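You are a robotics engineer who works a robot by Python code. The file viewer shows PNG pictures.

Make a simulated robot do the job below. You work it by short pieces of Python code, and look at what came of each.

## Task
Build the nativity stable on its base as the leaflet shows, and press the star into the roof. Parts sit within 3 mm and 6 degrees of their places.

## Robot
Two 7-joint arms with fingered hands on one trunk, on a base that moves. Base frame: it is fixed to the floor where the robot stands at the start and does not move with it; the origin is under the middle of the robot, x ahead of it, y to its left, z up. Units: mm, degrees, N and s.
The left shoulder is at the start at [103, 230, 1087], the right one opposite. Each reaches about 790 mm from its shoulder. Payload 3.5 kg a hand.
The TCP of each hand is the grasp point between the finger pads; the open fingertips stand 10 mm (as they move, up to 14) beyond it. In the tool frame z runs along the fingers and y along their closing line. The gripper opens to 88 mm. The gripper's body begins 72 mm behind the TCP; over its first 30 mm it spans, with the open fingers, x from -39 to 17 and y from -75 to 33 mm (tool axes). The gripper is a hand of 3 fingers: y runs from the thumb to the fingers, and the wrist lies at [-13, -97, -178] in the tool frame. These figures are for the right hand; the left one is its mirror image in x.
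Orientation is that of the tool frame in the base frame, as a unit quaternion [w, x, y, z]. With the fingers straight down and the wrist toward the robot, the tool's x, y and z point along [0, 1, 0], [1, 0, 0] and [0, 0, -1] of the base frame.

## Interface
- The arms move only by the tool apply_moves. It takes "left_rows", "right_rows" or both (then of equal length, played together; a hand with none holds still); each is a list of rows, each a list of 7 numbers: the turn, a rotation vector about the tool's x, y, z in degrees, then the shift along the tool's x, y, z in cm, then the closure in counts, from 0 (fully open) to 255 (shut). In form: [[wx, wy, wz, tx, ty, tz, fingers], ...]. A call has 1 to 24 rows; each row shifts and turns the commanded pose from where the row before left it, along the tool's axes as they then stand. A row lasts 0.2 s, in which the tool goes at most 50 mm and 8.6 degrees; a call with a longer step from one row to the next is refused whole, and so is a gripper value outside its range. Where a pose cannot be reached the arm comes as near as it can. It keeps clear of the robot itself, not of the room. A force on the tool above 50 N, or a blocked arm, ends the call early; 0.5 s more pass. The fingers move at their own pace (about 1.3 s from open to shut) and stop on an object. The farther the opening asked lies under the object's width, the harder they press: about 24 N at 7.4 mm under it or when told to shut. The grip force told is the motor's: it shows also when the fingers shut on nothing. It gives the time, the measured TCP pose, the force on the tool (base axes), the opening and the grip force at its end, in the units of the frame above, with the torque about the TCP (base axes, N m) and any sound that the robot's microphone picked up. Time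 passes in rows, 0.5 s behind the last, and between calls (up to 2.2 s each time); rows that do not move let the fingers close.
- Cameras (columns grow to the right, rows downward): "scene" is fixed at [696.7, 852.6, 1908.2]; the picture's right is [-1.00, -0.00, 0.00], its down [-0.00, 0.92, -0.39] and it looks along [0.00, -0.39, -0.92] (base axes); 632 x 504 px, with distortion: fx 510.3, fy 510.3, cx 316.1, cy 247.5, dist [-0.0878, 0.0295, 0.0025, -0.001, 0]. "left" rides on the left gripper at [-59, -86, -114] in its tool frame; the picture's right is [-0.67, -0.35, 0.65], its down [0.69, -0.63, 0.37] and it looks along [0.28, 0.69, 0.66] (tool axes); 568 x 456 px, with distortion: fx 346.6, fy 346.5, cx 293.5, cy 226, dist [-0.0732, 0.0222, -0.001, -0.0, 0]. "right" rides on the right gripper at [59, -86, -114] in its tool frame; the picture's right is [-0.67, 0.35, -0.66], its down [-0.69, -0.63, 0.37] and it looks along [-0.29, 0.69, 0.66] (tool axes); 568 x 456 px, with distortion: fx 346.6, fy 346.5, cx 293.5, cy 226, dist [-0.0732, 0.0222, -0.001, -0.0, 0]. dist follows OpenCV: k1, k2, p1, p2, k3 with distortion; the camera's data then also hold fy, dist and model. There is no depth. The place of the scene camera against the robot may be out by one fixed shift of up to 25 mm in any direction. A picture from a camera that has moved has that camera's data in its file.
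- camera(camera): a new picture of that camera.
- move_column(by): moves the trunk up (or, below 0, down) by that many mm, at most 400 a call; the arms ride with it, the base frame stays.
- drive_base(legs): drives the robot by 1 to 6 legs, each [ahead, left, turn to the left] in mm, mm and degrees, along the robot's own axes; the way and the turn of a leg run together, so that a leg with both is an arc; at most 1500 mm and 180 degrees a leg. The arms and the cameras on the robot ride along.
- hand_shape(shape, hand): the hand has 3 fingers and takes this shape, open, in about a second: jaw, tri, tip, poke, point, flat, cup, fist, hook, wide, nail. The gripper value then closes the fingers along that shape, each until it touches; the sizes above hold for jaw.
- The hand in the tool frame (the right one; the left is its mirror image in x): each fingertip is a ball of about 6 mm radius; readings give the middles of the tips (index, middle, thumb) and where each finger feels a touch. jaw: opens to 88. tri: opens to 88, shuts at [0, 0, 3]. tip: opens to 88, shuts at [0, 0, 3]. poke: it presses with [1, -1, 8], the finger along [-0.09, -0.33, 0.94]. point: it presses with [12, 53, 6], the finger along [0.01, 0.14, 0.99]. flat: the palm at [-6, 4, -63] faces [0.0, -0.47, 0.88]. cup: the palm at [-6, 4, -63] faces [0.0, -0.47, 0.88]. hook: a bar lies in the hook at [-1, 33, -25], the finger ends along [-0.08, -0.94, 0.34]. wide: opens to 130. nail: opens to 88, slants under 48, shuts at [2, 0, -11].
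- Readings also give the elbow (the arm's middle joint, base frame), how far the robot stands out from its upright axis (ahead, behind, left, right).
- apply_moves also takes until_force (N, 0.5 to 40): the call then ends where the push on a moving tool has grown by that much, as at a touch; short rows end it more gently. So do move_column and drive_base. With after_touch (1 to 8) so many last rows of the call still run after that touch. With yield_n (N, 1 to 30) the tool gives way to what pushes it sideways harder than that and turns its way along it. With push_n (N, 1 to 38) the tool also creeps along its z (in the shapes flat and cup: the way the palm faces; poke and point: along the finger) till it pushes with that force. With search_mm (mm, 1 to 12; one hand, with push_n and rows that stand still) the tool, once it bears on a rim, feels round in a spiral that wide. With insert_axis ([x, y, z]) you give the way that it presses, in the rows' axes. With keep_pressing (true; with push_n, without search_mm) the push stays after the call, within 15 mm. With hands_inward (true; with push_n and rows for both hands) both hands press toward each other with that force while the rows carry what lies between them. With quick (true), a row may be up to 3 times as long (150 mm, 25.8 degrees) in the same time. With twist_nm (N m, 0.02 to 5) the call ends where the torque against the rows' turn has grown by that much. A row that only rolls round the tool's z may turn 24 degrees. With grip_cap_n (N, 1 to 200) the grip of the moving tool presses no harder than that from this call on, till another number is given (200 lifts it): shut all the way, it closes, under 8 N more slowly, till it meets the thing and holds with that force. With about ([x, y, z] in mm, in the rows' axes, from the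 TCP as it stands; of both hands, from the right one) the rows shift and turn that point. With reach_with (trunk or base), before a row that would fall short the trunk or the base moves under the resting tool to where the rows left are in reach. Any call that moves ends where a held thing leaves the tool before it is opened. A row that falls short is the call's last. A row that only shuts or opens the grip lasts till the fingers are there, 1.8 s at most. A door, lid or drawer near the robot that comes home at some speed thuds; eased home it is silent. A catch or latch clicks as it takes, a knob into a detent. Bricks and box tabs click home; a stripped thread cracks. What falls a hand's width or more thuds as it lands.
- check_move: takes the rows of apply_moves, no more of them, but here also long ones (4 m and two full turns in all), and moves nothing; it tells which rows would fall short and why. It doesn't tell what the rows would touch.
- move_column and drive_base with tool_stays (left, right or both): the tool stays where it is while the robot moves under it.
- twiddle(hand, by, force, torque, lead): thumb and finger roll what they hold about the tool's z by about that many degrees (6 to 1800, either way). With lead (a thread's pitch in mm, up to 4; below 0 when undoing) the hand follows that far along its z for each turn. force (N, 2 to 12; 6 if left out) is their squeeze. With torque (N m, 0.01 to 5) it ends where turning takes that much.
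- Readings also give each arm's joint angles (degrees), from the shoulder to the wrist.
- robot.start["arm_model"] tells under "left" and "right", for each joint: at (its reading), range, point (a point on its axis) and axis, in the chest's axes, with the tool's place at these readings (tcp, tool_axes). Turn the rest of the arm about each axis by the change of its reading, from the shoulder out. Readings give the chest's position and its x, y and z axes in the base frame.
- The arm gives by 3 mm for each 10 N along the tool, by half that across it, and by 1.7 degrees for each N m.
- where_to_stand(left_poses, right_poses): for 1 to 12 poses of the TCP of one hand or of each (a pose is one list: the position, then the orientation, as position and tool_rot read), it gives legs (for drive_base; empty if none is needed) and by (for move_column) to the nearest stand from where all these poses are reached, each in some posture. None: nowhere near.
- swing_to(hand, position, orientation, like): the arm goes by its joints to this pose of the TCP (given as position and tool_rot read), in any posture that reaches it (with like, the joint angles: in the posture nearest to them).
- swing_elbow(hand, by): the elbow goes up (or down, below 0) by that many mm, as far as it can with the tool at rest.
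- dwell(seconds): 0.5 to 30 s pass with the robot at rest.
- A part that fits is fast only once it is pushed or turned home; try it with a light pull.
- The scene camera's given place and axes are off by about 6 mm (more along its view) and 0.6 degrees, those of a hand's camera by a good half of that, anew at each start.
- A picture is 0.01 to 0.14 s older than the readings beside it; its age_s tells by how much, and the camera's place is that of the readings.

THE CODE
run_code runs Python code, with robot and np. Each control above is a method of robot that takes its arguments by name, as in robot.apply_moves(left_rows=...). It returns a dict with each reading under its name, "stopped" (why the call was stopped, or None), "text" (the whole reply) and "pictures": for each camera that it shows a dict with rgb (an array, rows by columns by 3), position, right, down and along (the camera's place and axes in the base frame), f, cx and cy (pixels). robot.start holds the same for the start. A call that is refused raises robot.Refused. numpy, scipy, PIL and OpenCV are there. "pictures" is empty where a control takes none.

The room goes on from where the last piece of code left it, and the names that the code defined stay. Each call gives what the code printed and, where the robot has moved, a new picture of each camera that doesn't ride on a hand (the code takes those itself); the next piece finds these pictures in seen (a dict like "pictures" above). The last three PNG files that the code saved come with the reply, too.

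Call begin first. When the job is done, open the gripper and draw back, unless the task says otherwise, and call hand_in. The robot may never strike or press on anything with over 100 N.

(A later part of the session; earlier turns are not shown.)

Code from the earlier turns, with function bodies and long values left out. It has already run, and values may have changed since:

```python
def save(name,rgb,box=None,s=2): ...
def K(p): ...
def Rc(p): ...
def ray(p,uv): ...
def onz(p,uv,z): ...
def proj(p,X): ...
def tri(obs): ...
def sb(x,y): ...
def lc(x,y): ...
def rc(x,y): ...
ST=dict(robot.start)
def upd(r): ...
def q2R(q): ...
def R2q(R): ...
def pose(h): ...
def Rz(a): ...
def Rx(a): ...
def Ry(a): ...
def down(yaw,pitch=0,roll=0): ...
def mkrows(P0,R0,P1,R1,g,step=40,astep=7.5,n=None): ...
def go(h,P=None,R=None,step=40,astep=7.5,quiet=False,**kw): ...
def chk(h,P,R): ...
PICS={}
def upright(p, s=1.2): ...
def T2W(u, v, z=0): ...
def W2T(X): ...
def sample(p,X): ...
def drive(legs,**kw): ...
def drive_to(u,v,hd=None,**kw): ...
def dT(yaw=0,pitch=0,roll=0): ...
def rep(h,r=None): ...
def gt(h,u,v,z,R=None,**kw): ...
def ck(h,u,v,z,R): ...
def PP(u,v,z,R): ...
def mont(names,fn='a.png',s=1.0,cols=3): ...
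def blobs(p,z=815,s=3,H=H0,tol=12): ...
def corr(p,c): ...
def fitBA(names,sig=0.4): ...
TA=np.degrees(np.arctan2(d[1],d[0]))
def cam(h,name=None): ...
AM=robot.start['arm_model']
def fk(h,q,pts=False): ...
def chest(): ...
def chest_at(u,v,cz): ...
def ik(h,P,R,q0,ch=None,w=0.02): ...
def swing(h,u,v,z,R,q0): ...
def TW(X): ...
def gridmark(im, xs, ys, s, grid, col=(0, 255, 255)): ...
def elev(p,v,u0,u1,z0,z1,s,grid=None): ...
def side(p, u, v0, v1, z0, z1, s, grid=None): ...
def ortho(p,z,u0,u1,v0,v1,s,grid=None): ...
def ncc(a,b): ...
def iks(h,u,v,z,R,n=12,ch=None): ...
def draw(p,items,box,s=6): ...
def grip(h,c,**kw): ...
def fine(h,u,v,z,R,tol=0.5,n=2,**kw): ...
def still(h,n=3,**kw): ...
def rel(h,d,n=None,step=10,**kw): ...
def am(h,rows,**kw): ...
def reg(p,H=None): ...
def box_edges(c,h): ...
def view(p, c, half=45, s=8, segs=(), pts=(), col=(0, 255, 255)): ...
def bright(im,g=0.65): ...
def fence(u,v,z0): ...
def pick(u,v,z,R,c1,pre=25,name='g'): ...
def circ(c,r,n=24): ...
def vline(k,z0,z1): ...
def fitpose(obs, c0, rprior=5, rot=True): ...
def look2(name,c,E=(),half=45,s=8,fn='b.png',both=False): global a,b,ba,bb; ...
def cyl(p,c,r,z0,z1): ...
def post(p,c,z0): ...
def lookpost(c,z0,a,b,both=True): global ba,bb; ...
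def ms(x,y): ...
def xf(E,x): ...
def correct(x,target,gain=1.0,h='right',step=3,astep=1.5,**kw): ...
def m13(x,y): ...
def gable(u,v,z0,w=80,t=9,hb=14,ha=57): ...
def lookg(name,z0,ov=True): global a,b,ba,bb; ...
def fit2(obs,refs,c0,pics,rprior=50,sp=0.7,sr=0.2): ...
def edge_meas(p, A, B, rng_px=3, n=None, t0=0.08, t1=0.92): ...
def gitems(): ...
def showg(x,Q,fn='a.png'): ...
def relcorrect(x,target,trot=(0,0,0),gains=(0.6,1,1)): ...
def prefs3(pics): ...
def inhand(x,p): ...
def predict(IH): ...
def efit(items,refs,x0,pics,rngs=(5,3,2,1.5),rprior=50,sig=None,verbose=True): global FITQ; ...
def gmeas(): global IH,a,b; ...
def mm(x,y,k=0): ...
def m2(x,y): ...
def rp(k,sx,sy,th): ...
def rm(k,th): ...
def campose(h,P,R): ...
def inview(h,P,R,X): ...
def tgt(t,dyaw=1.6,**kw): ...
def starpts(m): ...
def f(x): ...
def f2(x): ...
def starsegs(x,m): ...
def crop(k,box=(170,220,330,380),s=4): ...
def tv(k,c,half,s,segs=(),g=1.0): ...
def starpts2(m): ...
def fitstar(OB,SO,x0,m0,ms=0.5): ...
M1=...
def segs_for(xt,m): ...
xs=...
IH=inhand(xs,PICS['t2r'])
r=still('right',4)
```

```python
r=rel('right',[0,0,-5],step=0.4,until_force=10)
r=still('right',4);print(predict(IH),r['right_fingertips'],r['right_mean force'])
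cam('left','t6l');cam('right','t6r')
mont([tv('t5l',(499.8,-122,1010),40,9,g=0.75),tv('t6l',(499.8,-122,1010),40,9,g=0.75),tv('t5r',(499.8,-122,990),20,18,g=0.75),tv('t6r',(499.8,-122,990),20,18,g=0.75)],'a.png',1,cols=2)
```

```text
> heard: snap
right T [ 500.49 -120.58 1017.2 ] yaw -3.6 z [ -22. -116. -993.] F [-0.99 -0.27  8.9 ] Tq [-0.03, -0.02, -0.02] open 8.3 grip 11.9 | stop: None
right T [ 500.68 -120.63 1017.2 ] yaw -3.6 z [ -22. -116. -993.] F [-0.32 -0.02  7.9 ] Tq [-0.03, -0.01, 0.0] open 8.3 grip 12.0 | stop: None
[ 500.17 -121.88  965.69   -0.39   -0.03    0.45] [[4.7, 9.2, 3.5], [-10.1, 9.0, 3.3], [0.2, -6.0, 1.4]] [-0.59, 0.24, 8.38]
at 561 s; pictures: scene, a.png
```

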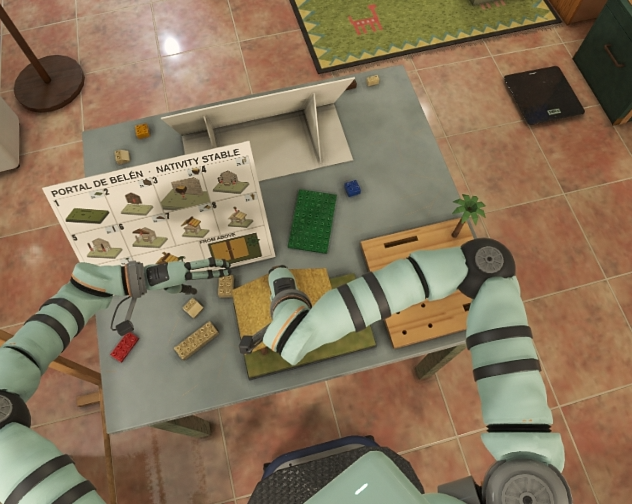

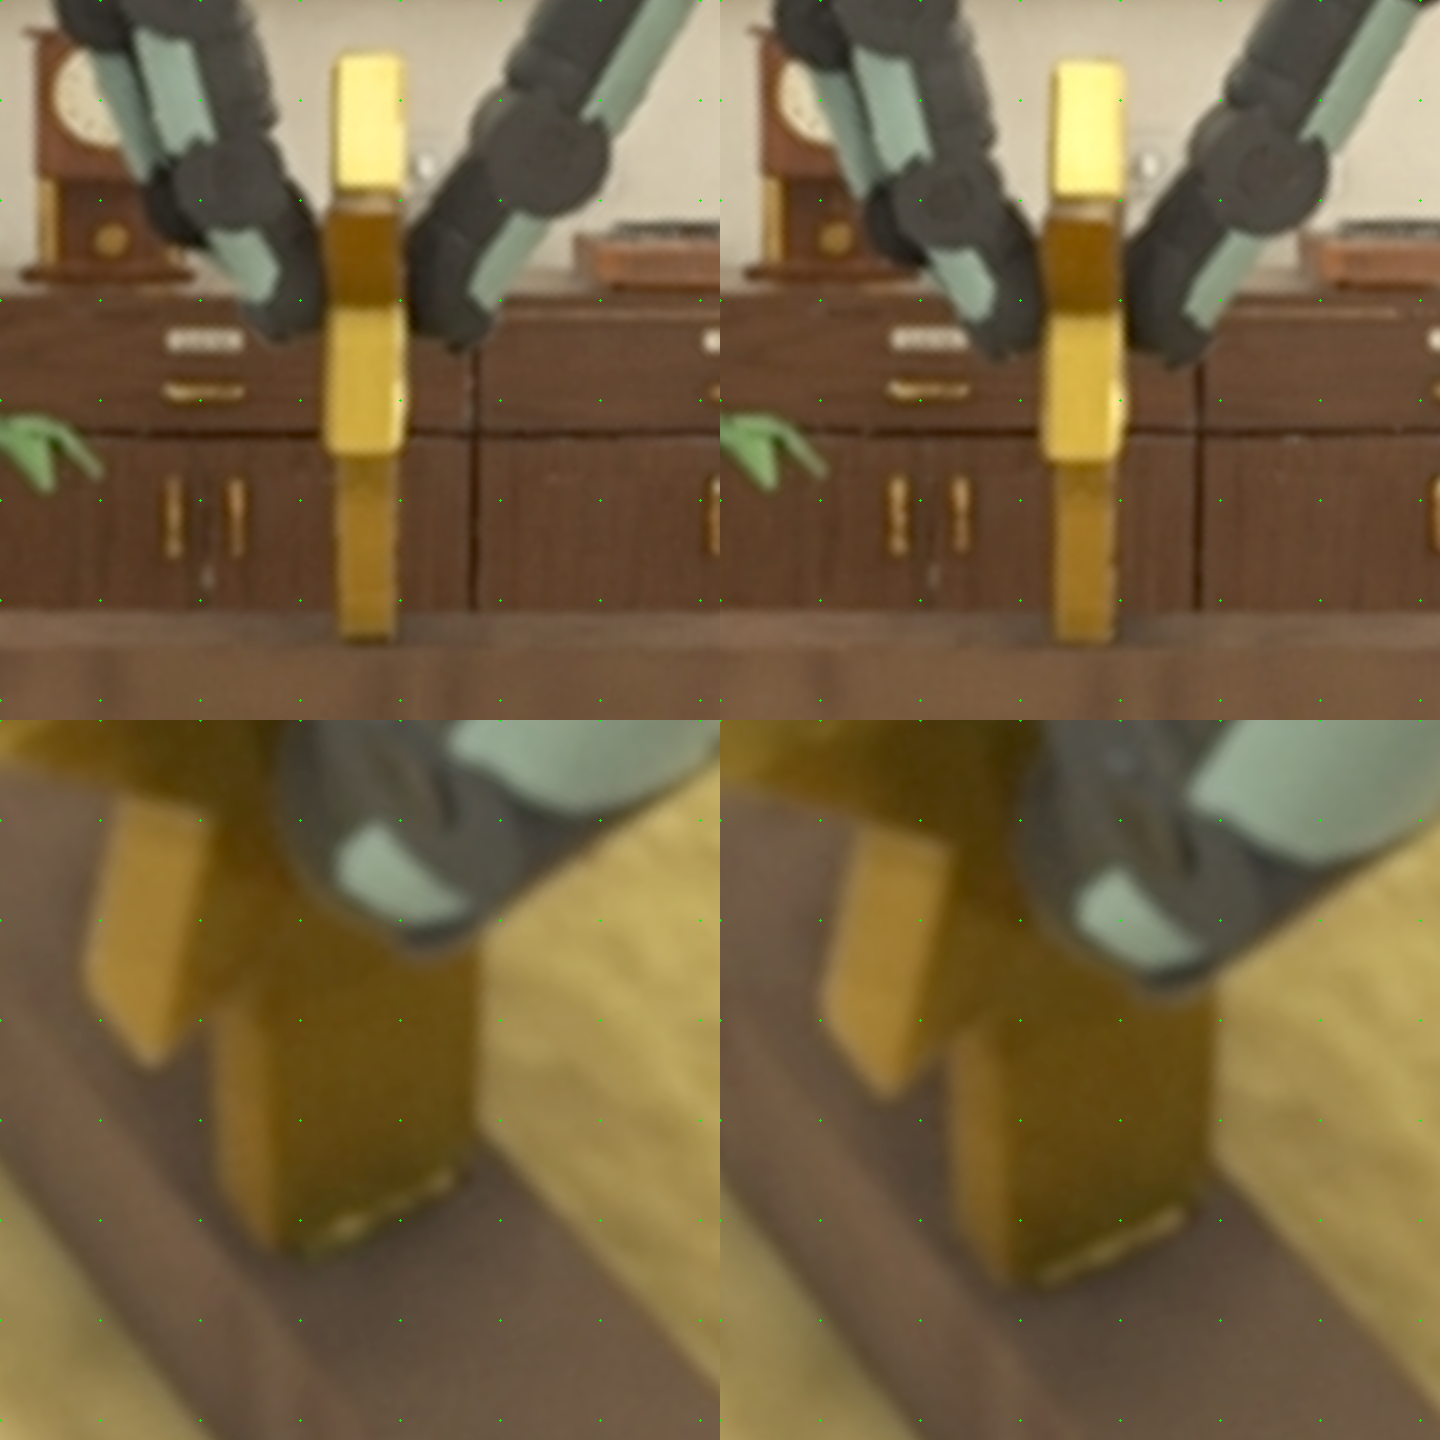

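```python
r=rel('right',[0,0,2.2],n=4);r=still('right',3);print(r['right_mean force'])
grip('right',205);grip('right',150);still('right')
cam('left','t7l')
rel('right',[0,0,60],step=8);still('right')
cam('left','t8l');cam('right','t8r')
mont([tv('t7l',(499.8,-122,1010),40,9,g=0.75),tv('t8l',(499.8,-122,1010),40,9,g=0.75)],'a.png',1,cols=2)
mont(['t8l','t8r'],'b.png',1.3,cols=2)
```

```text
right T [ 500.34 -120.75 1017.4 ] yaw -3.7 z [ -22. -114. -993.] F [-1.56  1.21  4.6 ] Tq [-0.01, -0.02, 0.03] open 8.2 grip 11.8 | stop: None
right T [ 500.34 -120.75 1017.4 ] yaw -3.7 z [ -20. -114. -993.] F [0.31 0.85 3.9 ] Tq [0.01, 0.0, -0.04] open 8.2 grip 12.2 | stop: None
[-0.88, 0.41, 4.07]
right T [ 500.61 -120.51 1017.4 ] yaw -3.7 z [ -21. -112. -993.] F [ 0.41 -0.41 -0.3 ] Tq [0.01, 0.0, -0.03] open 17.4 grip 0.1 | stop: None
right T [ 500.59 -120.61 1017.4 ] yaw -3.7 z [ -21. -112. -993.] F [ 0.41  0.41 -0.4 ] Tq [-0.02, 0.0, -0.01] open 35.3 grip 0.1 | stop: None
right T [ 500.59 -120.61 1017.4 ] yaw -3.7 z [ -21. -112. -993.] F [0.48 0.29 0.1 ] Tq [0.02, -0.04, 0.05] open 35.6 grip 0.0 | stop: None
right T [ 500.78 -120.24 1077.9 ] yaw -3.7 z [ -22. -114. -993.] F [ 0.24 -0.27 -0.7 ] Tq [-0.02, 0.0, -0.03] open 35.6 grip 0.0 | stop: None
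right T [ 500.68 -120.22 1077.5 ] yaw -3.8 z [ -24. -114. -993.] F [0.46 1.02 0.  ] Tq [-0.02, 0.0, -0.01] open 35.6 grip 0.1 | stop: None
at 569 s; pictures: scene, a.png, b.png
```

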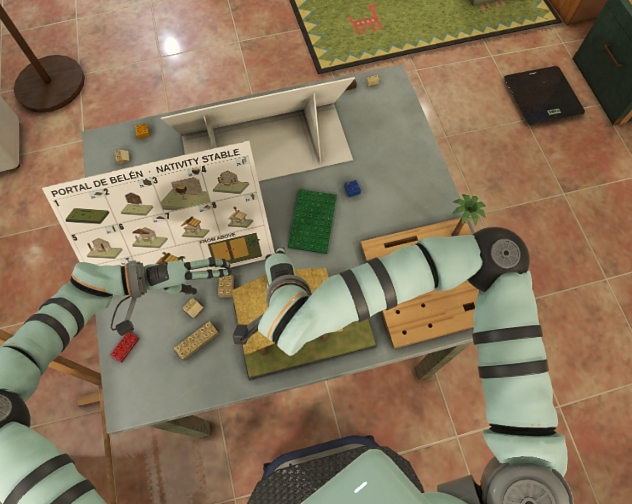

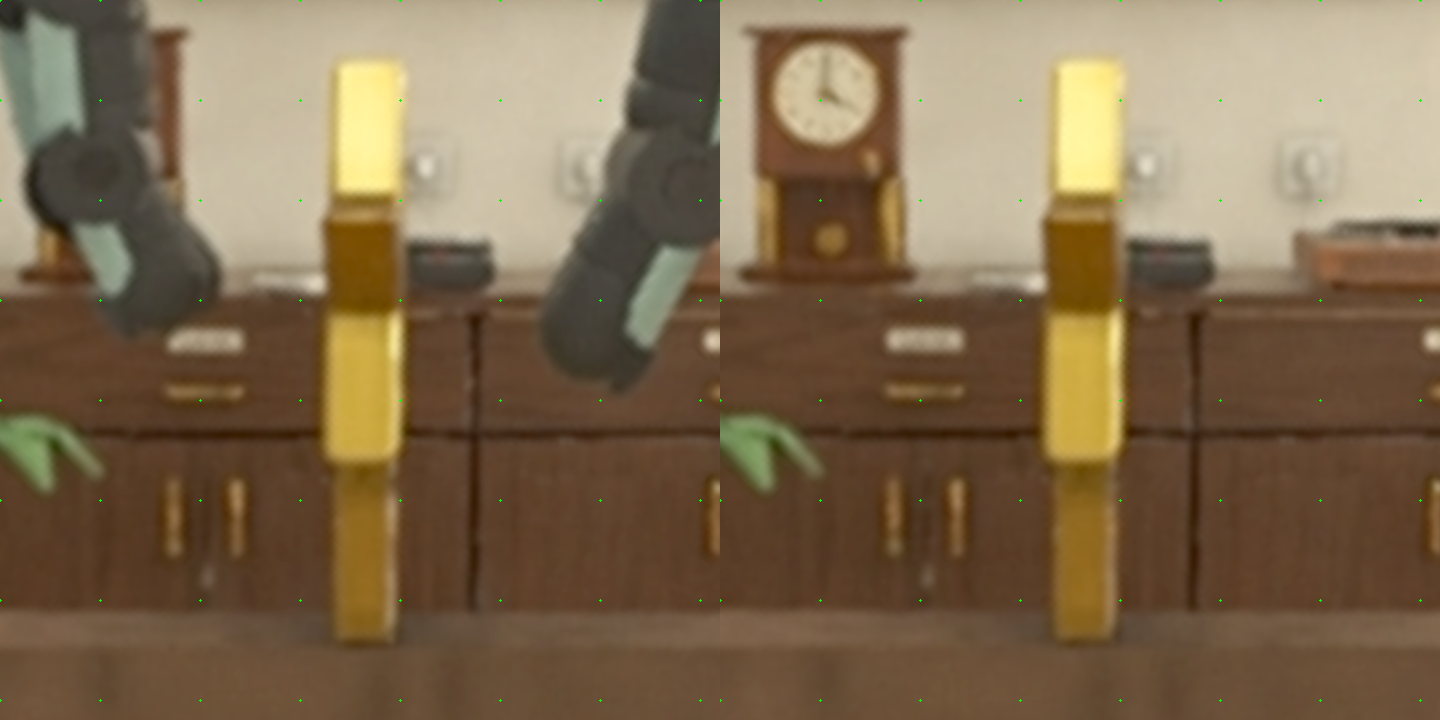

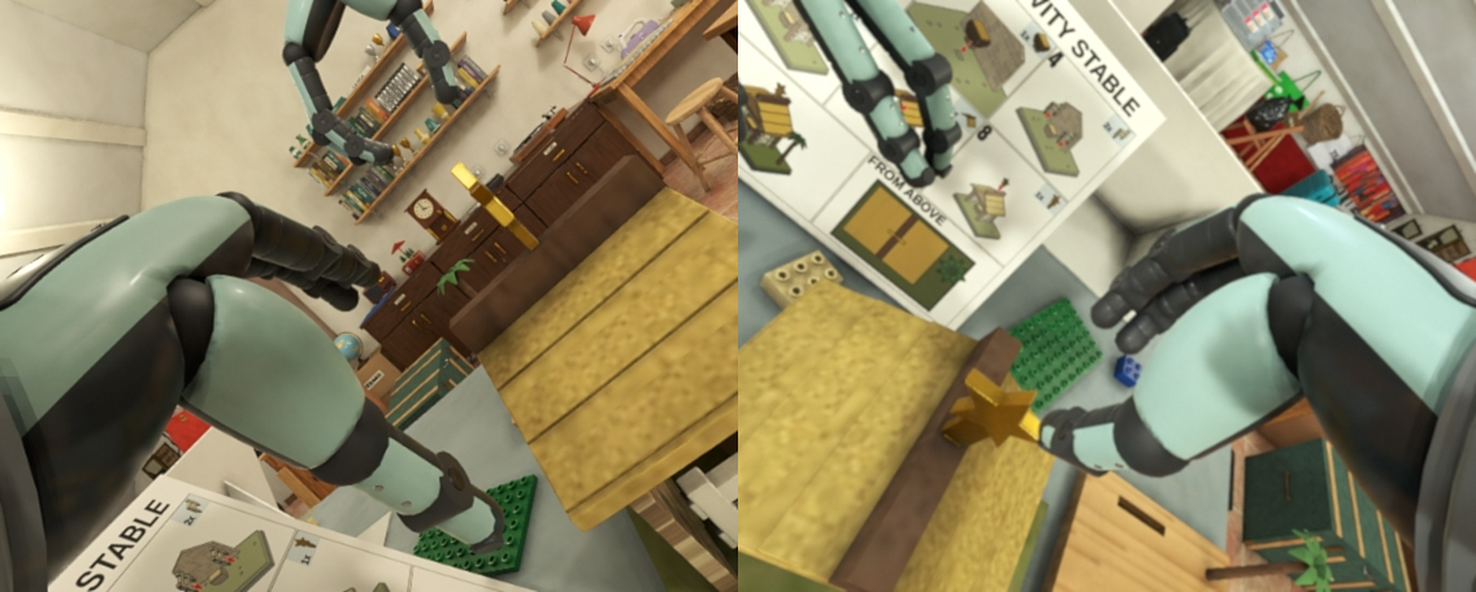

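```python
gt('left',740,-60,1010,dT(-65,40))
gt('right',490,-120,1110,dT(0),step=20)
grip('right',0)
gt('right',400,-110,1110,dT(0),step=30)
gt('right',150,-130,1060,dT(0),step=30);still('right');cam('right','p0')
gt('right',60,-110,1010,dT(0,35),step=30);still('right');cam('right','p1')
mont(['p0','p1'],'a.png',1.3,cols=2)
for k in ['p0','p1']: print(W2T(PICS[k]['position']))
```

```text
left T [ 740.94  -58.95 1008.7 ] yaw -65.0 z [-581. -274. -766.] F [ 0.87 -0.63 -0.2 ] Tq [0.0, 0.0, -0.07] open 87.8 grip 0.1 | stop: None
right T [ 488.97 -119.27 1109.1 ] yaw -0.0 z [    6.    -1. -1000.] F [ 0.46  0.2  -0.1 ] Tq [0.01, 0.03, 0.04] open 35.8 grip 0.1 | stop: None
right T [ 488.77 -118.81 1109.1 ] yaw -0.0 z [    6.    -3. -1000.] F [ 0.99  0.27 -0.1 ] Tq [-0.01, 0.01, 0.03] open 88.1 grip 0.0 | stop: None
right T [ 399.36 -112.96 1110.3 ] yaw -0.3 z [   -3.     4. -1000.] F [-0.77 -0.63  0.3 ] Tq [-0.04, -0.01, -0.03] open 88.1 grip 0.1 | stop: None
right T [ 152.08 -128.5  1060.3 ] yaw 0.1 z [    0.     4. -1000.] F [ 0.12 -0.34  0.6 ] Tq [0.03, -0.01, -0.01] open 88.1 grip 0.0 | stop: None
right T [ 152.27 -128.55 1060.4 ] yaw 0.1 z [    3.     6. -1000.] F [-0.39 -0.73  0.6 ] Tq [0.0, 0.05, 0.01] open 88.1 grip 0.1 | stop: None
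right T [  58.34 -108.91 1009.8 ] yaw 0.4 z [  -6. -576. -818.] F [-0.73 -0.44  0.2 ] Tq [0.0, -0.03, -0.05] open 88.1 grip 0.0 | stop: None
right T [  58.42 -109.03 1010.1 ] yaw 0.4 z [  -6. -576. -818.] F [-0.46 -0.2   0.1 ] Tq [0.0, -0.01, 0.03] open 88.1 grip 0.0 | stop: None
[ 207.1   -42.8  1175.58]
[ 113.83   27.75 1052.68]
at 580 s; pictures: scene, a.png
```

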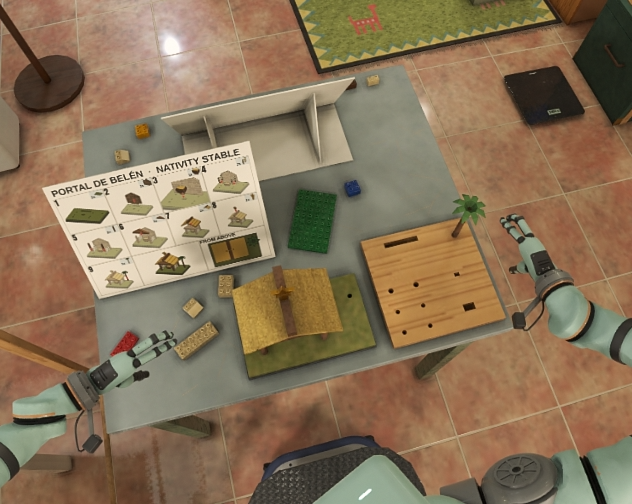

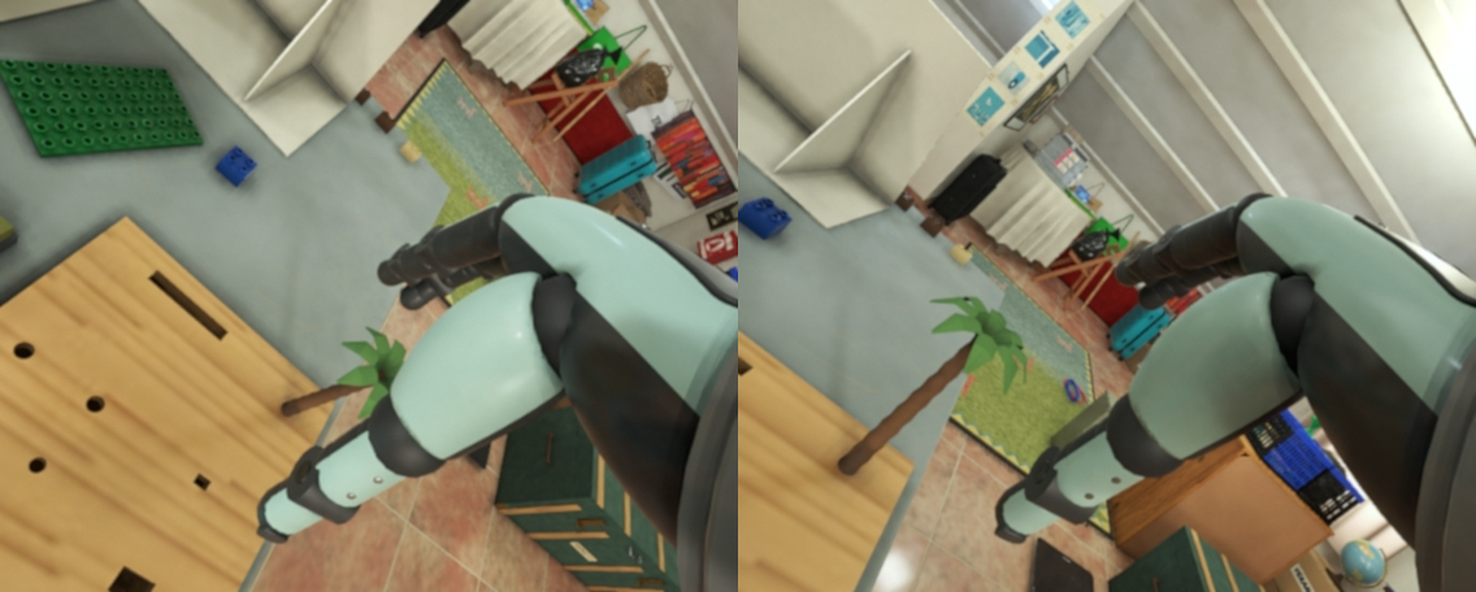

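```python
ck('right',45,-260,1030,dT(0,0))
gt('right',45,-255,1030,dT(0,0),step=30);still('right');cam('right','p2')
gt('right',150,-250,1020,dT(-45,20),step=30)
ck('right',175,-290,960,dT(-70,35))
gt('right',175,-290,960,dT(-70,35),step=25);still('right');cam('right','p3')
mont(['p2','p3'],'a.png',1.3,cols=2)
for k in ['p2','p3']: print(W2T(PICS[k]['position']))
mont([elev(PICS['p1'],-235,10,130,790,980,5,grid=10),side(PICS['p3'],69.5,-295,-175,790,980,5,grid=10)],'b.png',1,cols=2)
```

```text
every row is in reach
right fingertips at the last pose, as now bent (base frame): [[378.0, 279.0, 1028.0], [363.0, 275.0, 1027.0], [349.0, 374.0, 1028.0]]
right T [  46.44 -256.47 1026.7 ] yaw -0.0 z [    2.    -4. -1000.] F [ 0.07 -0.53  0.5 ] Tq [-0.01, -0.01, 0.0] open 88.1 grip 0.1 | stop: None
right T [  46.73 -255.72 1027.7 ] yaw -0.0 z [    2.    -4. -1000.] F [0.07 0.29 0.8 ] Tq [0.04, 0.01, -0.02] open 88.1 grip 0.0 | stop: None
right T [ 148.97 -251.36 1022.8 ] yaw -45.1 z [-240. -240. -941.] F [ 0.22  0.05 -0.8 ] Tq [0.02, 0.01, 0.01] open 88.1 grip 0.1 | stop: None
every row is in reach
right fingertips at the last pose, as now bent (base frame): [[462.0, 302.0, 986.0], [453.0, 314.0, 985.0], [527.0, 352.0, 930.0]]
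right T [ 174.62 -288.82  959.  ] yaw -70.2 z [-545. -194. -816.] F [-0.27  0.58  0.1 ] Tq [0.03, -0.01, 0.0] open 88.1 grip 0.0 | stop: None
right T [ 174.77 -289.06  959.  ] yaw -69.9 z [-543. -194. -817.] F [-0.56 -0.17 -0.7 ] Tq [-0.04, -0.02, 0.01] open 88.1 grip 0.0 | stop: None
[ 101.6  -168.93 1143.26]
[ 324.   -296.6  1002.97]
at 588 s; pictures: scene, a.png, b.png
```

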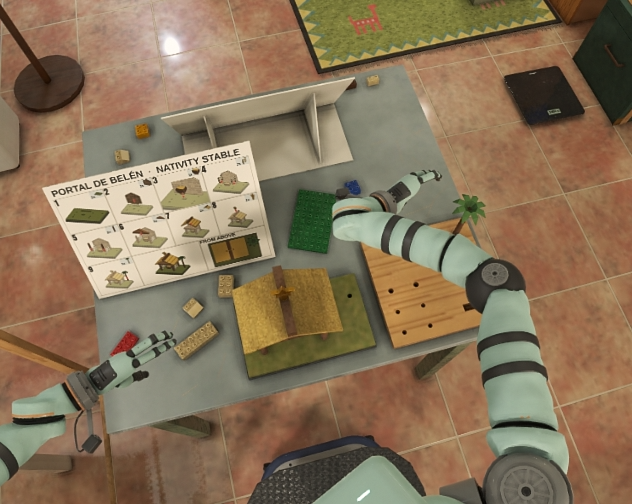

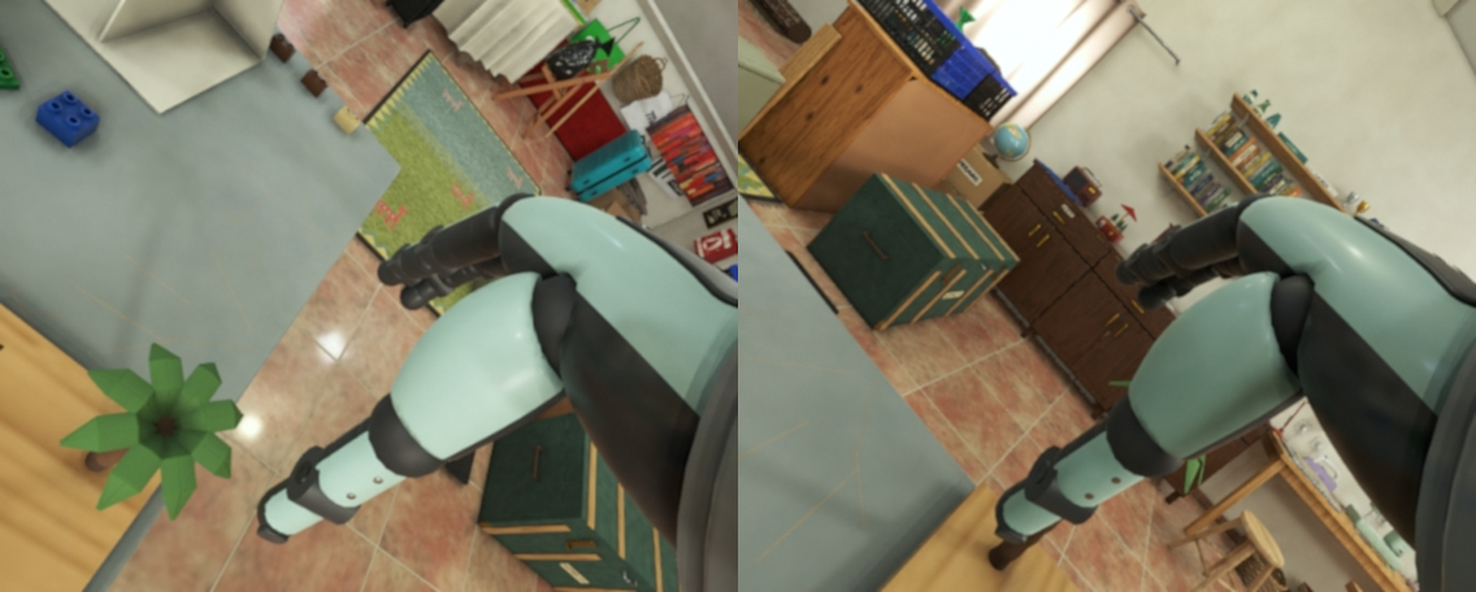

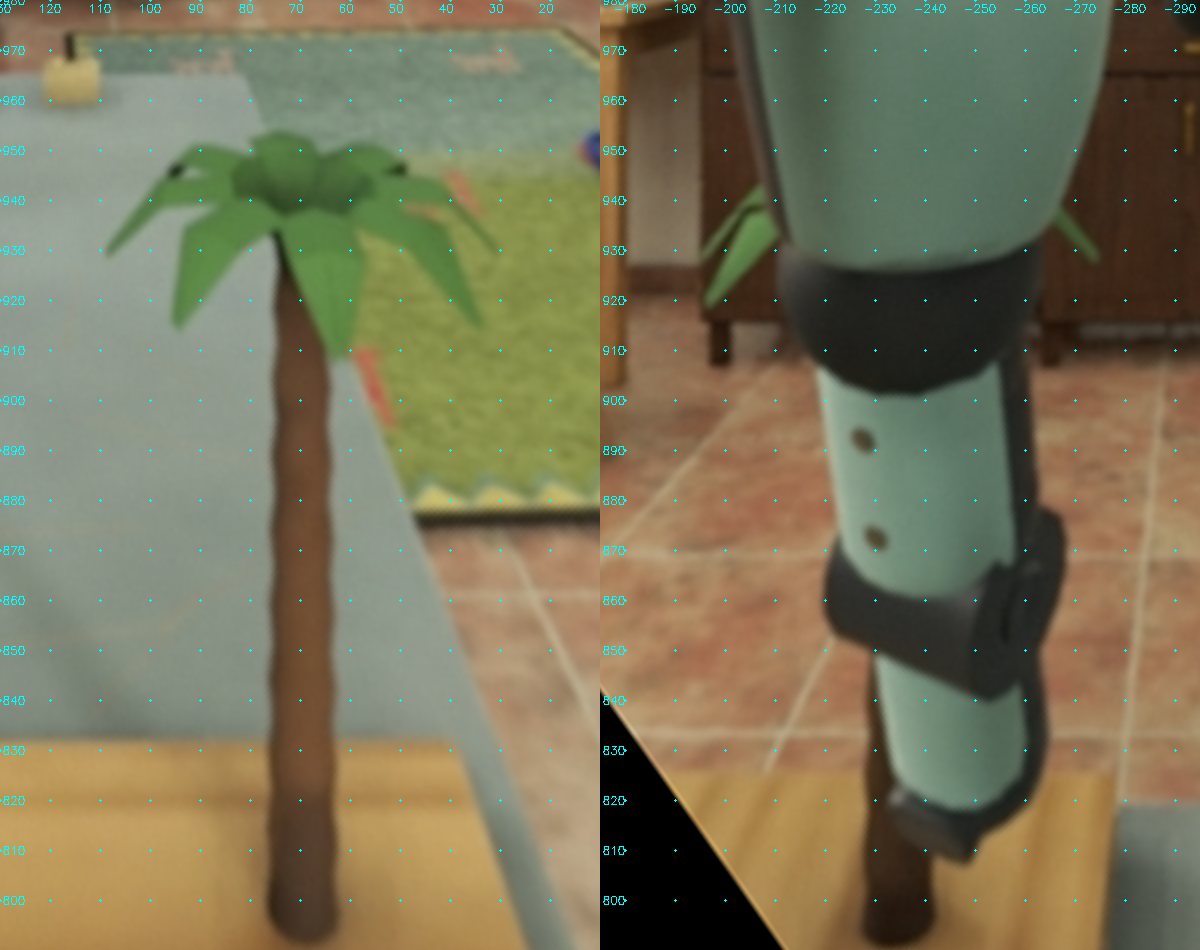

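```python
def sg(th,dip=0):
    a=np.radians(th);d=np.radians(dip)
    z=np.array([np.sin(a)*np.cos(d),-np.cos(a)*np.cos(d),-np.sin(d)]);y=np.cross(z,[0,0,1.]);y/=np.linalg.norm(y);x=np.cross(y,z)
    return Rz(TA)@np.stack([x,y,z],1)
print(ST['right_joint angles'],AM['right']['range'],W2T(np.array(ST['right_elbow'])))
for th in (0,22,45,67,90):
    print('th',th,'src');iks('right',69.5,-235,888,sg(th),n=8)
    print('th',th,'dst');iks('right',353.7,-148.6,896,sg(th),n=8)
ims=[ortho(PICS['p2'],927,15,125,-290,-180,6,grid=10)]
save('a.png',ims[0],None,1)
```

```text
[78.9, 37.2, -85.9, 64.3, 73.6, -132.4, 165.6] [[-66.0, 170.0], [-23.0, 147.0], [-147.0, 147.0], [2.0, 144.0], [-164.0, 164.0], [-164.0, 164.0], [-172.0, 172.0]] [ 175.16    1.36 1148.7 ]
th 0 src
    [ 19  39 -28  80 104  68  -4] m60 elbow [ 89. 206. 960.]
    [14 20 -2 79 95 46 -8] m43 elbow [164. 227. 914.]
    [  21   42  -33   80  -33  -73 -142] m30 elbow [ 77. 198. 973.]
    [19 -2 28 80 79 19 -5] m21 elbow [264. 212. 903.]
th 0 dst
    [  28   18  -59   91  -17 -125 -132] m39 elbow [203. 168. 926.]
    [ 17   8 -44  90  72 103 -35] m31 elbow [240. 224. 900.]
th 22 src
    [  42   65  -81   80  -30  -71 -105] m64 elbow [  19.  149. 1084.]
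    [  23   57  -47   79  -48  -53 -123] m49 elbow [  26.  201. 1026.]
    [10 25  5 78 87 11 21] m48 elbow [134. 247. 922.]
    [12 17 16 78 50  2 53] m40 elbow [169. 241. 909.]
th 22 dst
    [  35   37  -74  103  -16 -110 -130] m41 elbow [120. 140. 976.]
    [  6  15 -36 102  87  65 -21] m38 elbow [197. 276. 896.]
    [ -3  -3 -20 101  81  39 -18] m20 elbow [285. 325. 890.]
    [  -7  -23   -4  101 -113  -15 -172] m0 elbow [377. 338. 914.]
th 45 src
    [ 36  65 -71  65 -82 -51 -76] m63 elbow [  14.  167. 1074.]
    [ 57   5 111  65  69 -96   6] m28 elbow [ 249.   63. 1000.]
th 45 dst
    [ 12  36 -43 105 100  46  -2] m39 elbow [ 99. 247. 940.]
    [ -4   2  -9 104  -6  -5  99] m25 elbow [254. 330. 890.]
    [ -4  -1  -7 104  21  -6  70] m22 elbow [264. 331. 890.]
th 67 src
    [ 42  53 -71  29  18  73 116] m27 elbow [  60.  124. 1046.]
    [ 38  29  51  28 114 -87   6] m26 elbow [117. 119. 994.]
th 67 dst
    [  8  36 -28  98  38   7  81] m46 elbow [ 97. 260. 940.]
    [ 48  58 -90 100  88  59  38] m44 elbow [  44.  120. 1075.]
    [  2   0   7  98  95 -42  19] m23 elbow [256. 296. 889.]
    [ 85 -22 147  98 149 135  85] m0 elbow [ 424.   60. 1087.]
th 90 src
th 90 dst
    [ 38  56 -69  84  30  40  99] m60 elbow [  43.  143. 1048.]
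    [  45   58  -80   85 -117  -45  -66] m47 elbow [  44.  125. 1068.]
    [ 13  20  -3  83 125 -57  14] m39 elbow [163. 234. 913.]
at 588 s; pictures: a.png
```

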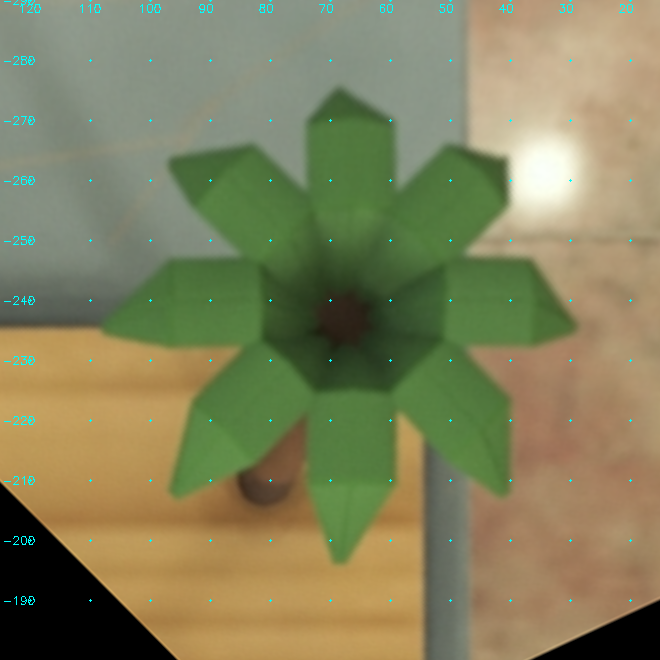

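```python
gt('right',175,-270,1060,dT(-55,25),step=30)
gt('right',100,-120,1080,dT(-20,10),step=30)
print(ST['right_joint angles'])
q,e,m=ik('right',T2W(30,-150,1060),sg(45),np.array([36,65,-71,65,98,51,104.]));print(q,e,m)
for P in [(20,-185,888),(69.5,-235,888),(69.5,-235,930)]:
    q2,e,m=ik('right',T2W(*P),sg(45),q);print(P,q2,e,m)
for P in [(300,-148,930),(353.7,-148,896)]:
    q2,e,m=ik('right',T2W(*P),sg(90),q2);print(P,q2,e,m)
```

```text
right T [ 174.74 -268.35 1059.3 ] yaw -55.1 z [-340. -247. -907.] F [0.07 0.29 0.  ] Tq [0.0, -0.02, 0.03] open 88.1 grip 0.0 | stop: None
right T [  98.99 -119.07 1080.8 ] yaw -19.8 z [ -59. -159. -985.] F [ 0.02  0.51 -0.6 ] Tq [0.0, 0.01, 0.04] open 88.1 grip 0.1 | stop: None
[74.0, 106.1, -68.8, 126.9, 76.6, -70.5, 94.9]
[  7.   100.32 -38.61 103.1   85.87  44.65  74.66] 0.0007692430982022198 40.898577775006245
(20, -185, 888) [ 21.79  69.24 -55.41  68.05  58.55  50.07  85.31] 0.000992459800719809 66.0457137855406
(69.5, -235, 888) [ 28.49  62.72 -55.63  66.43  64.33  42.93  79.95] 2.356332141982017e-05 64.42814779214466
(69.5, -235, 930) [ 24.08  66.82 -45.84  75.59  68.55  34.67  77.64] 1.4833351771157298e-05 68.4061970734372
(300, -148, 930) [ 41.6   66.51 -72.25  88.41  30.6   45.14 101.34] 0.005266308917584907 55.5903050923356
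(353.7, -148, 896) [ 42.6   57.85 -75.33  85.69  37.35  42.39  92.54] 9.132078204690717e-05 58.31110577473538
at 592 s; pictures: scene
```

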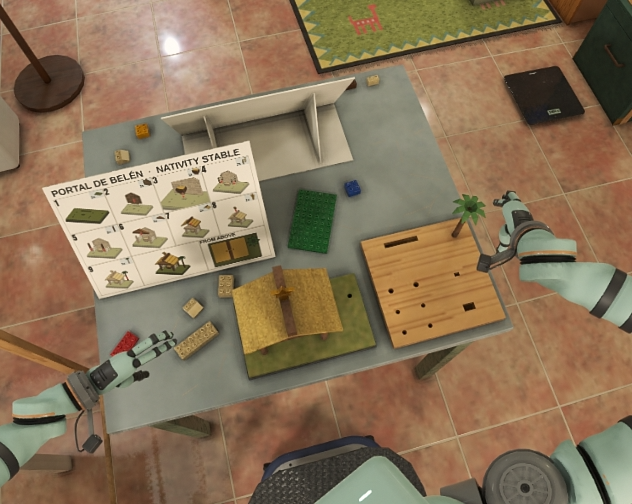

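```python
swing('right',30,-140,1070,sg(45),[12,98,-42,103,84,45,76])
grip('right',120)
print(ST['right_joint angles'])
ck('right',5,-170,890,sg(45))
```

```text
ik [  0.78 103.51 -33.71 105.33  86.68  46.74  74.65] 0.00011949114334153466 38.66786066959351
right T [  30.62 -139.75 1070.3 ] yaw -44.8 z [ 709. -705.    0.] F [-1.    0.56 -0.5 ] Tq [0.01, 0.0, 0.04] open 88.1 grip 0.1 | stop: None
[4.7, 104.2, -39.1, 105.4, 85.7, 48.5, 75.1] elbow [ -38.04  273.76 1245.4 ]
right T [  30.52 -139.73 1070.4 ] yaw -44.8 z [ 709. -705.    0.] F [-0.29 -0.75  0.  ] Tq [0.0, 0.0, -0.02] open 46.2 grip 0.1 | stop: None
[4.7, 104.2, -39.1, 105.4, 85.7, 48.5, 75.2]
every row is in reach
right fingertips at the last pose, as now bent (base frame): [[287.0, 376.0, 895.0], [286.0, 376.0, 881.0], [317.0, 427.0, 890.0]]
at 596 s; pictures: scene
```

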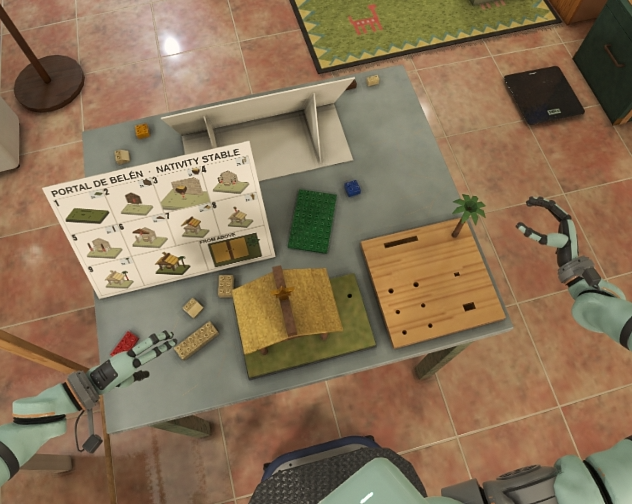

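```python
gt('right',5,-165,1000,sg(45),step=30)
gt('right',5,-170,888,sg(45),step=20);still('right');cam('right','p4')
print(ST['right_joint angles'],W2T(ST['right_elbow']),W2T(PICS['p4']['position']))
save('a.png',PICS['p4']['rgb'],None,1.6)
def trunksegs(c,tilt=(0,0),z0=799,z1=935):
    return [(np.array([c[0],c[1],z0]),np.array([c[0]+tilt[0],c[1]+tilt[1],z1]))]
mont([view(PICS[k],(69,-235.5,870),half=90,s=4,segs=trunksegs((69,-235.5)))[0][:,200:520] for k in ['p4','p1','p0','p3']],'b.png',1.2,cols=4)
```

```text
right T [   6.06 -165.71 1001.1 ] yaw -45.1 z [ 706. -708.    1.] F [ 0.51 -0.02 -0.5 ] Tq [-0.02, 0.01, 0.01] open 46.7 grip 0.1 | stop: None
right T [   1.17 -169.24  887.  ] yaw -45.0 z [ 707. -707.   -3.] F [ 0.17 -0.15 -0.2 ] Tq [-0.01, 0.0, 0.02] open 46.7 grip 0.1 | stop: None
right T [   1.17 -169.24  887.2 ] yaw -45.0 z [ 707. -707.   -3.] F [-0.44 -0.1   0.4 ] Tq [-0.01, -0.02, 0.0] open 46.7 grip 0.1 | stop: None
[15.4, 68.9, -46.5, 67.3, 50.5, 49.3, 90.5] [ -11.25  236.33 1067.1 ] [-17.98 -26.84 943.72]
at 601 s; pictures: scene, a.png, b.png
```

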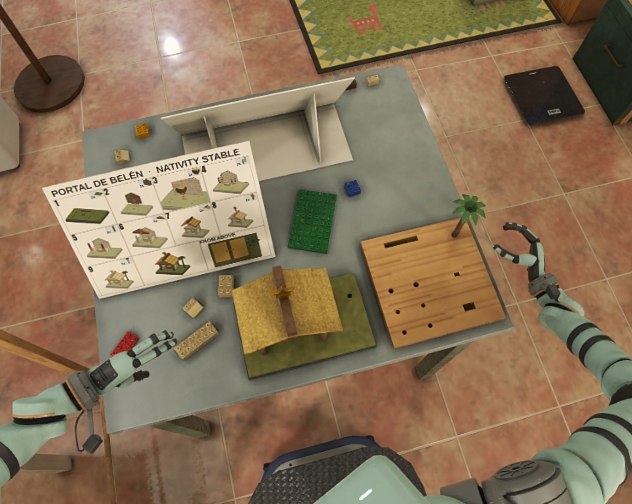

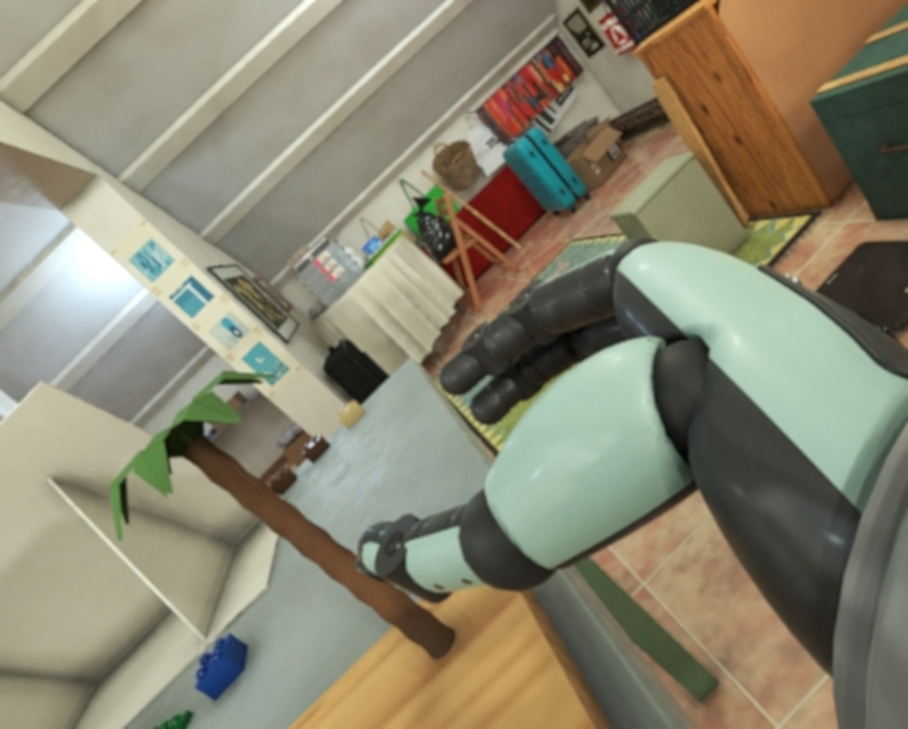

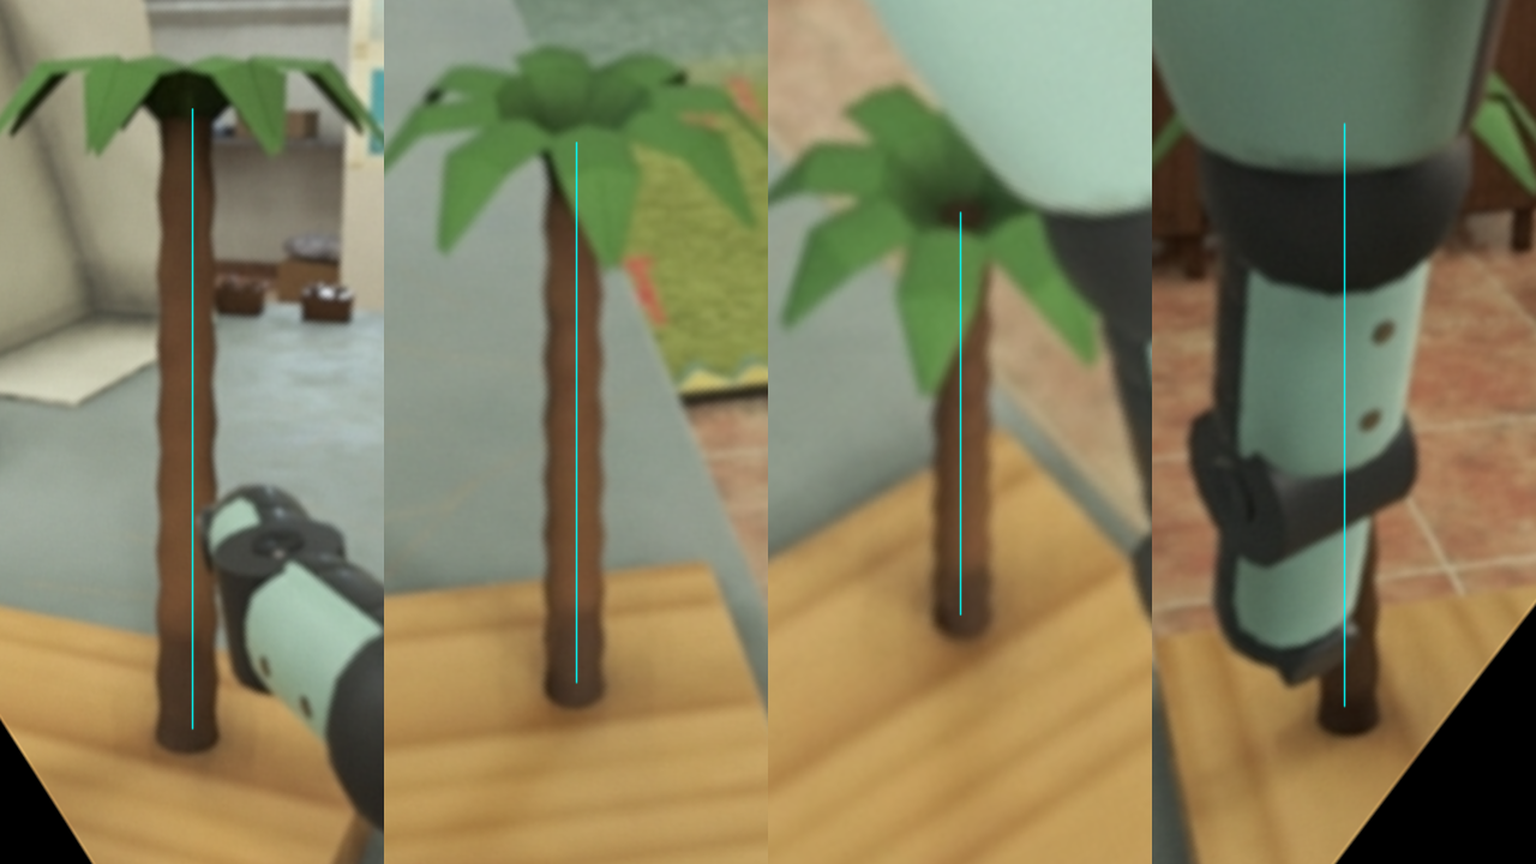

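```python
zd=np.array([.7071,-.7071,0]);PT=np.array([69.8,-234.8,888.])
fine('right',*(PT-zd*30),sg(45),step=12)
r=gt('right',*(PT-zd*1.5),sg(45),step=5,until_force=3)
if not r['stopped']: fine('right',*(PT-zd*1.5),sg(45))
still('right');cam('right','p5')
a=view(PICS['p5'],(69.8,-234.8,870),half=80,s=6,segs=trunksegs((69.8,-234.8)))[0]
save('a.png',a,None,1)
```

```text
right T [  47.9  -216.04  886.8 ] yaw -45.1 z [ 706. -708.   -4.] F [-0.63  0.77  0.4 ] Tq [0.03, -0.03, -0.03] open 46.7 grip 0.1 | stop: None
right T [  68.99 -233.62  889.2 ] yaw -45.1 z [ 706. -708.   -4.] F [-1.24  0.41 -0.6 ] Tq [0.0, -0.01, 0.02] open 46.7 grip 0.0 | stop: None
right T [  70.13 -235.24  887.9 ] yaw -44.6 z [ 711. -703.   -5.] F [-0.1   0.02 -0.6 ] Tq [-0.02, 0.03, 0.02] open 46.7 grip 0.1 | stop: None
right T [  69.96 -235.1   888.2 ] yaw -44.8 z [ 709. -705.   -8.] F [-0.24 -0.15 -0.2 ] Tq [0.02, -0.01, 0.02] open 46.7 grip 0.2 | stop: None
at 607 s; pictures: scene, a.png
```

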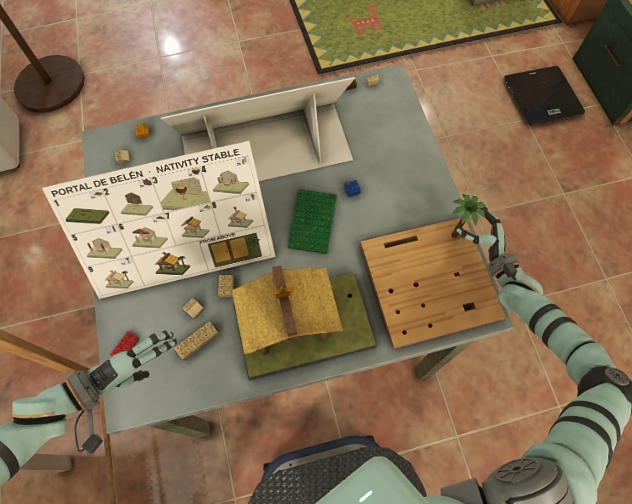

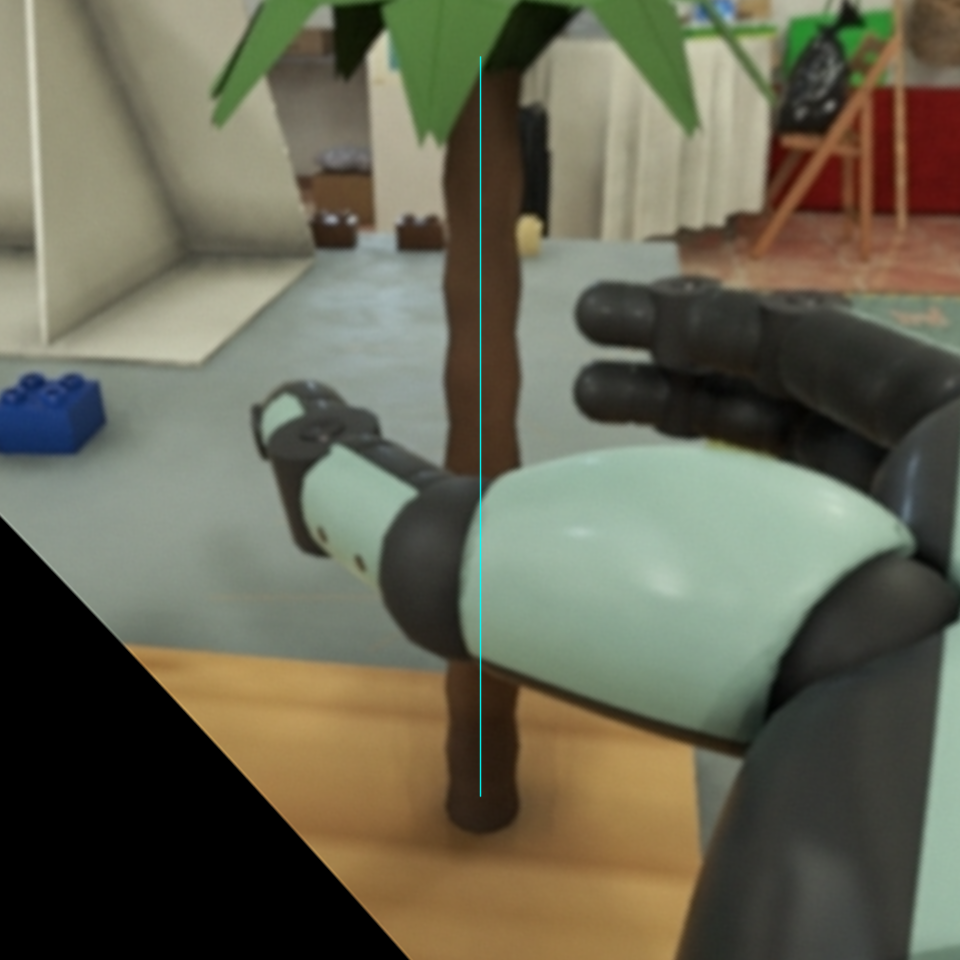

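```python
rel('right',-zd*1.7,n=2)
grip('right',195);grip('right',255,grip_cap_n=12);r=still('right',4);print(r.get('right_touch'),r['right_mean force'],r['right_fingertips'])
cam('right','p6')
a=view(PICS['p6'],(69.8,-234.8,870),half=80,s=6,segs=trunksegs((69.8,-234.8)))[0]
save('a.png',a,None,1)
```

```text
right T [  68.46 -233.69  888.3 ] yaw -44.7 z [ 711. -703.   -4.] F [-0.51  0.85  0.8 ] Tq [0.01, 0.03, 0.01] open 46.7 grip 0.0 | stop: None
right T [  68.46 -233.69  888.3 ] yaw -44.7 z [ 710. -704.   -3.] F [ 0.05  0.19 -0.5 ] Tq [0.0, 0.0, 0.01] open 20.1 grip 0.0 | stop: None
right T [  68.55 -233.72  888.4 ] yaw -44.7 z [ 710. -704.   -3.] F [ 0.1  -0.85 -0.1 ] Tq [-0.01, 0.01, 0.01] open 9.2 grip 12.5 | stop: None
right T [  68.46 -233.69  888.2 ] yaw -44.7 z [ 710. -704.   -7.] F [-0.49  0.53 -0.3 ] Tq [0.04, 0.03, 0.05] open 8.1 grip 11.9 | stop: None
[[7.1, 4.1, 2.0], [-9.1, 4.9, 1.9], [0.0, -7.3, 2.1]] [0.16, 0.3, -0.09] [[5.1, 8.4, 3.0], [-9.3, 8.6, 2.9], [0.2, -10.8, 1.3]]
at 611 s; pictures: scene, a.png
```

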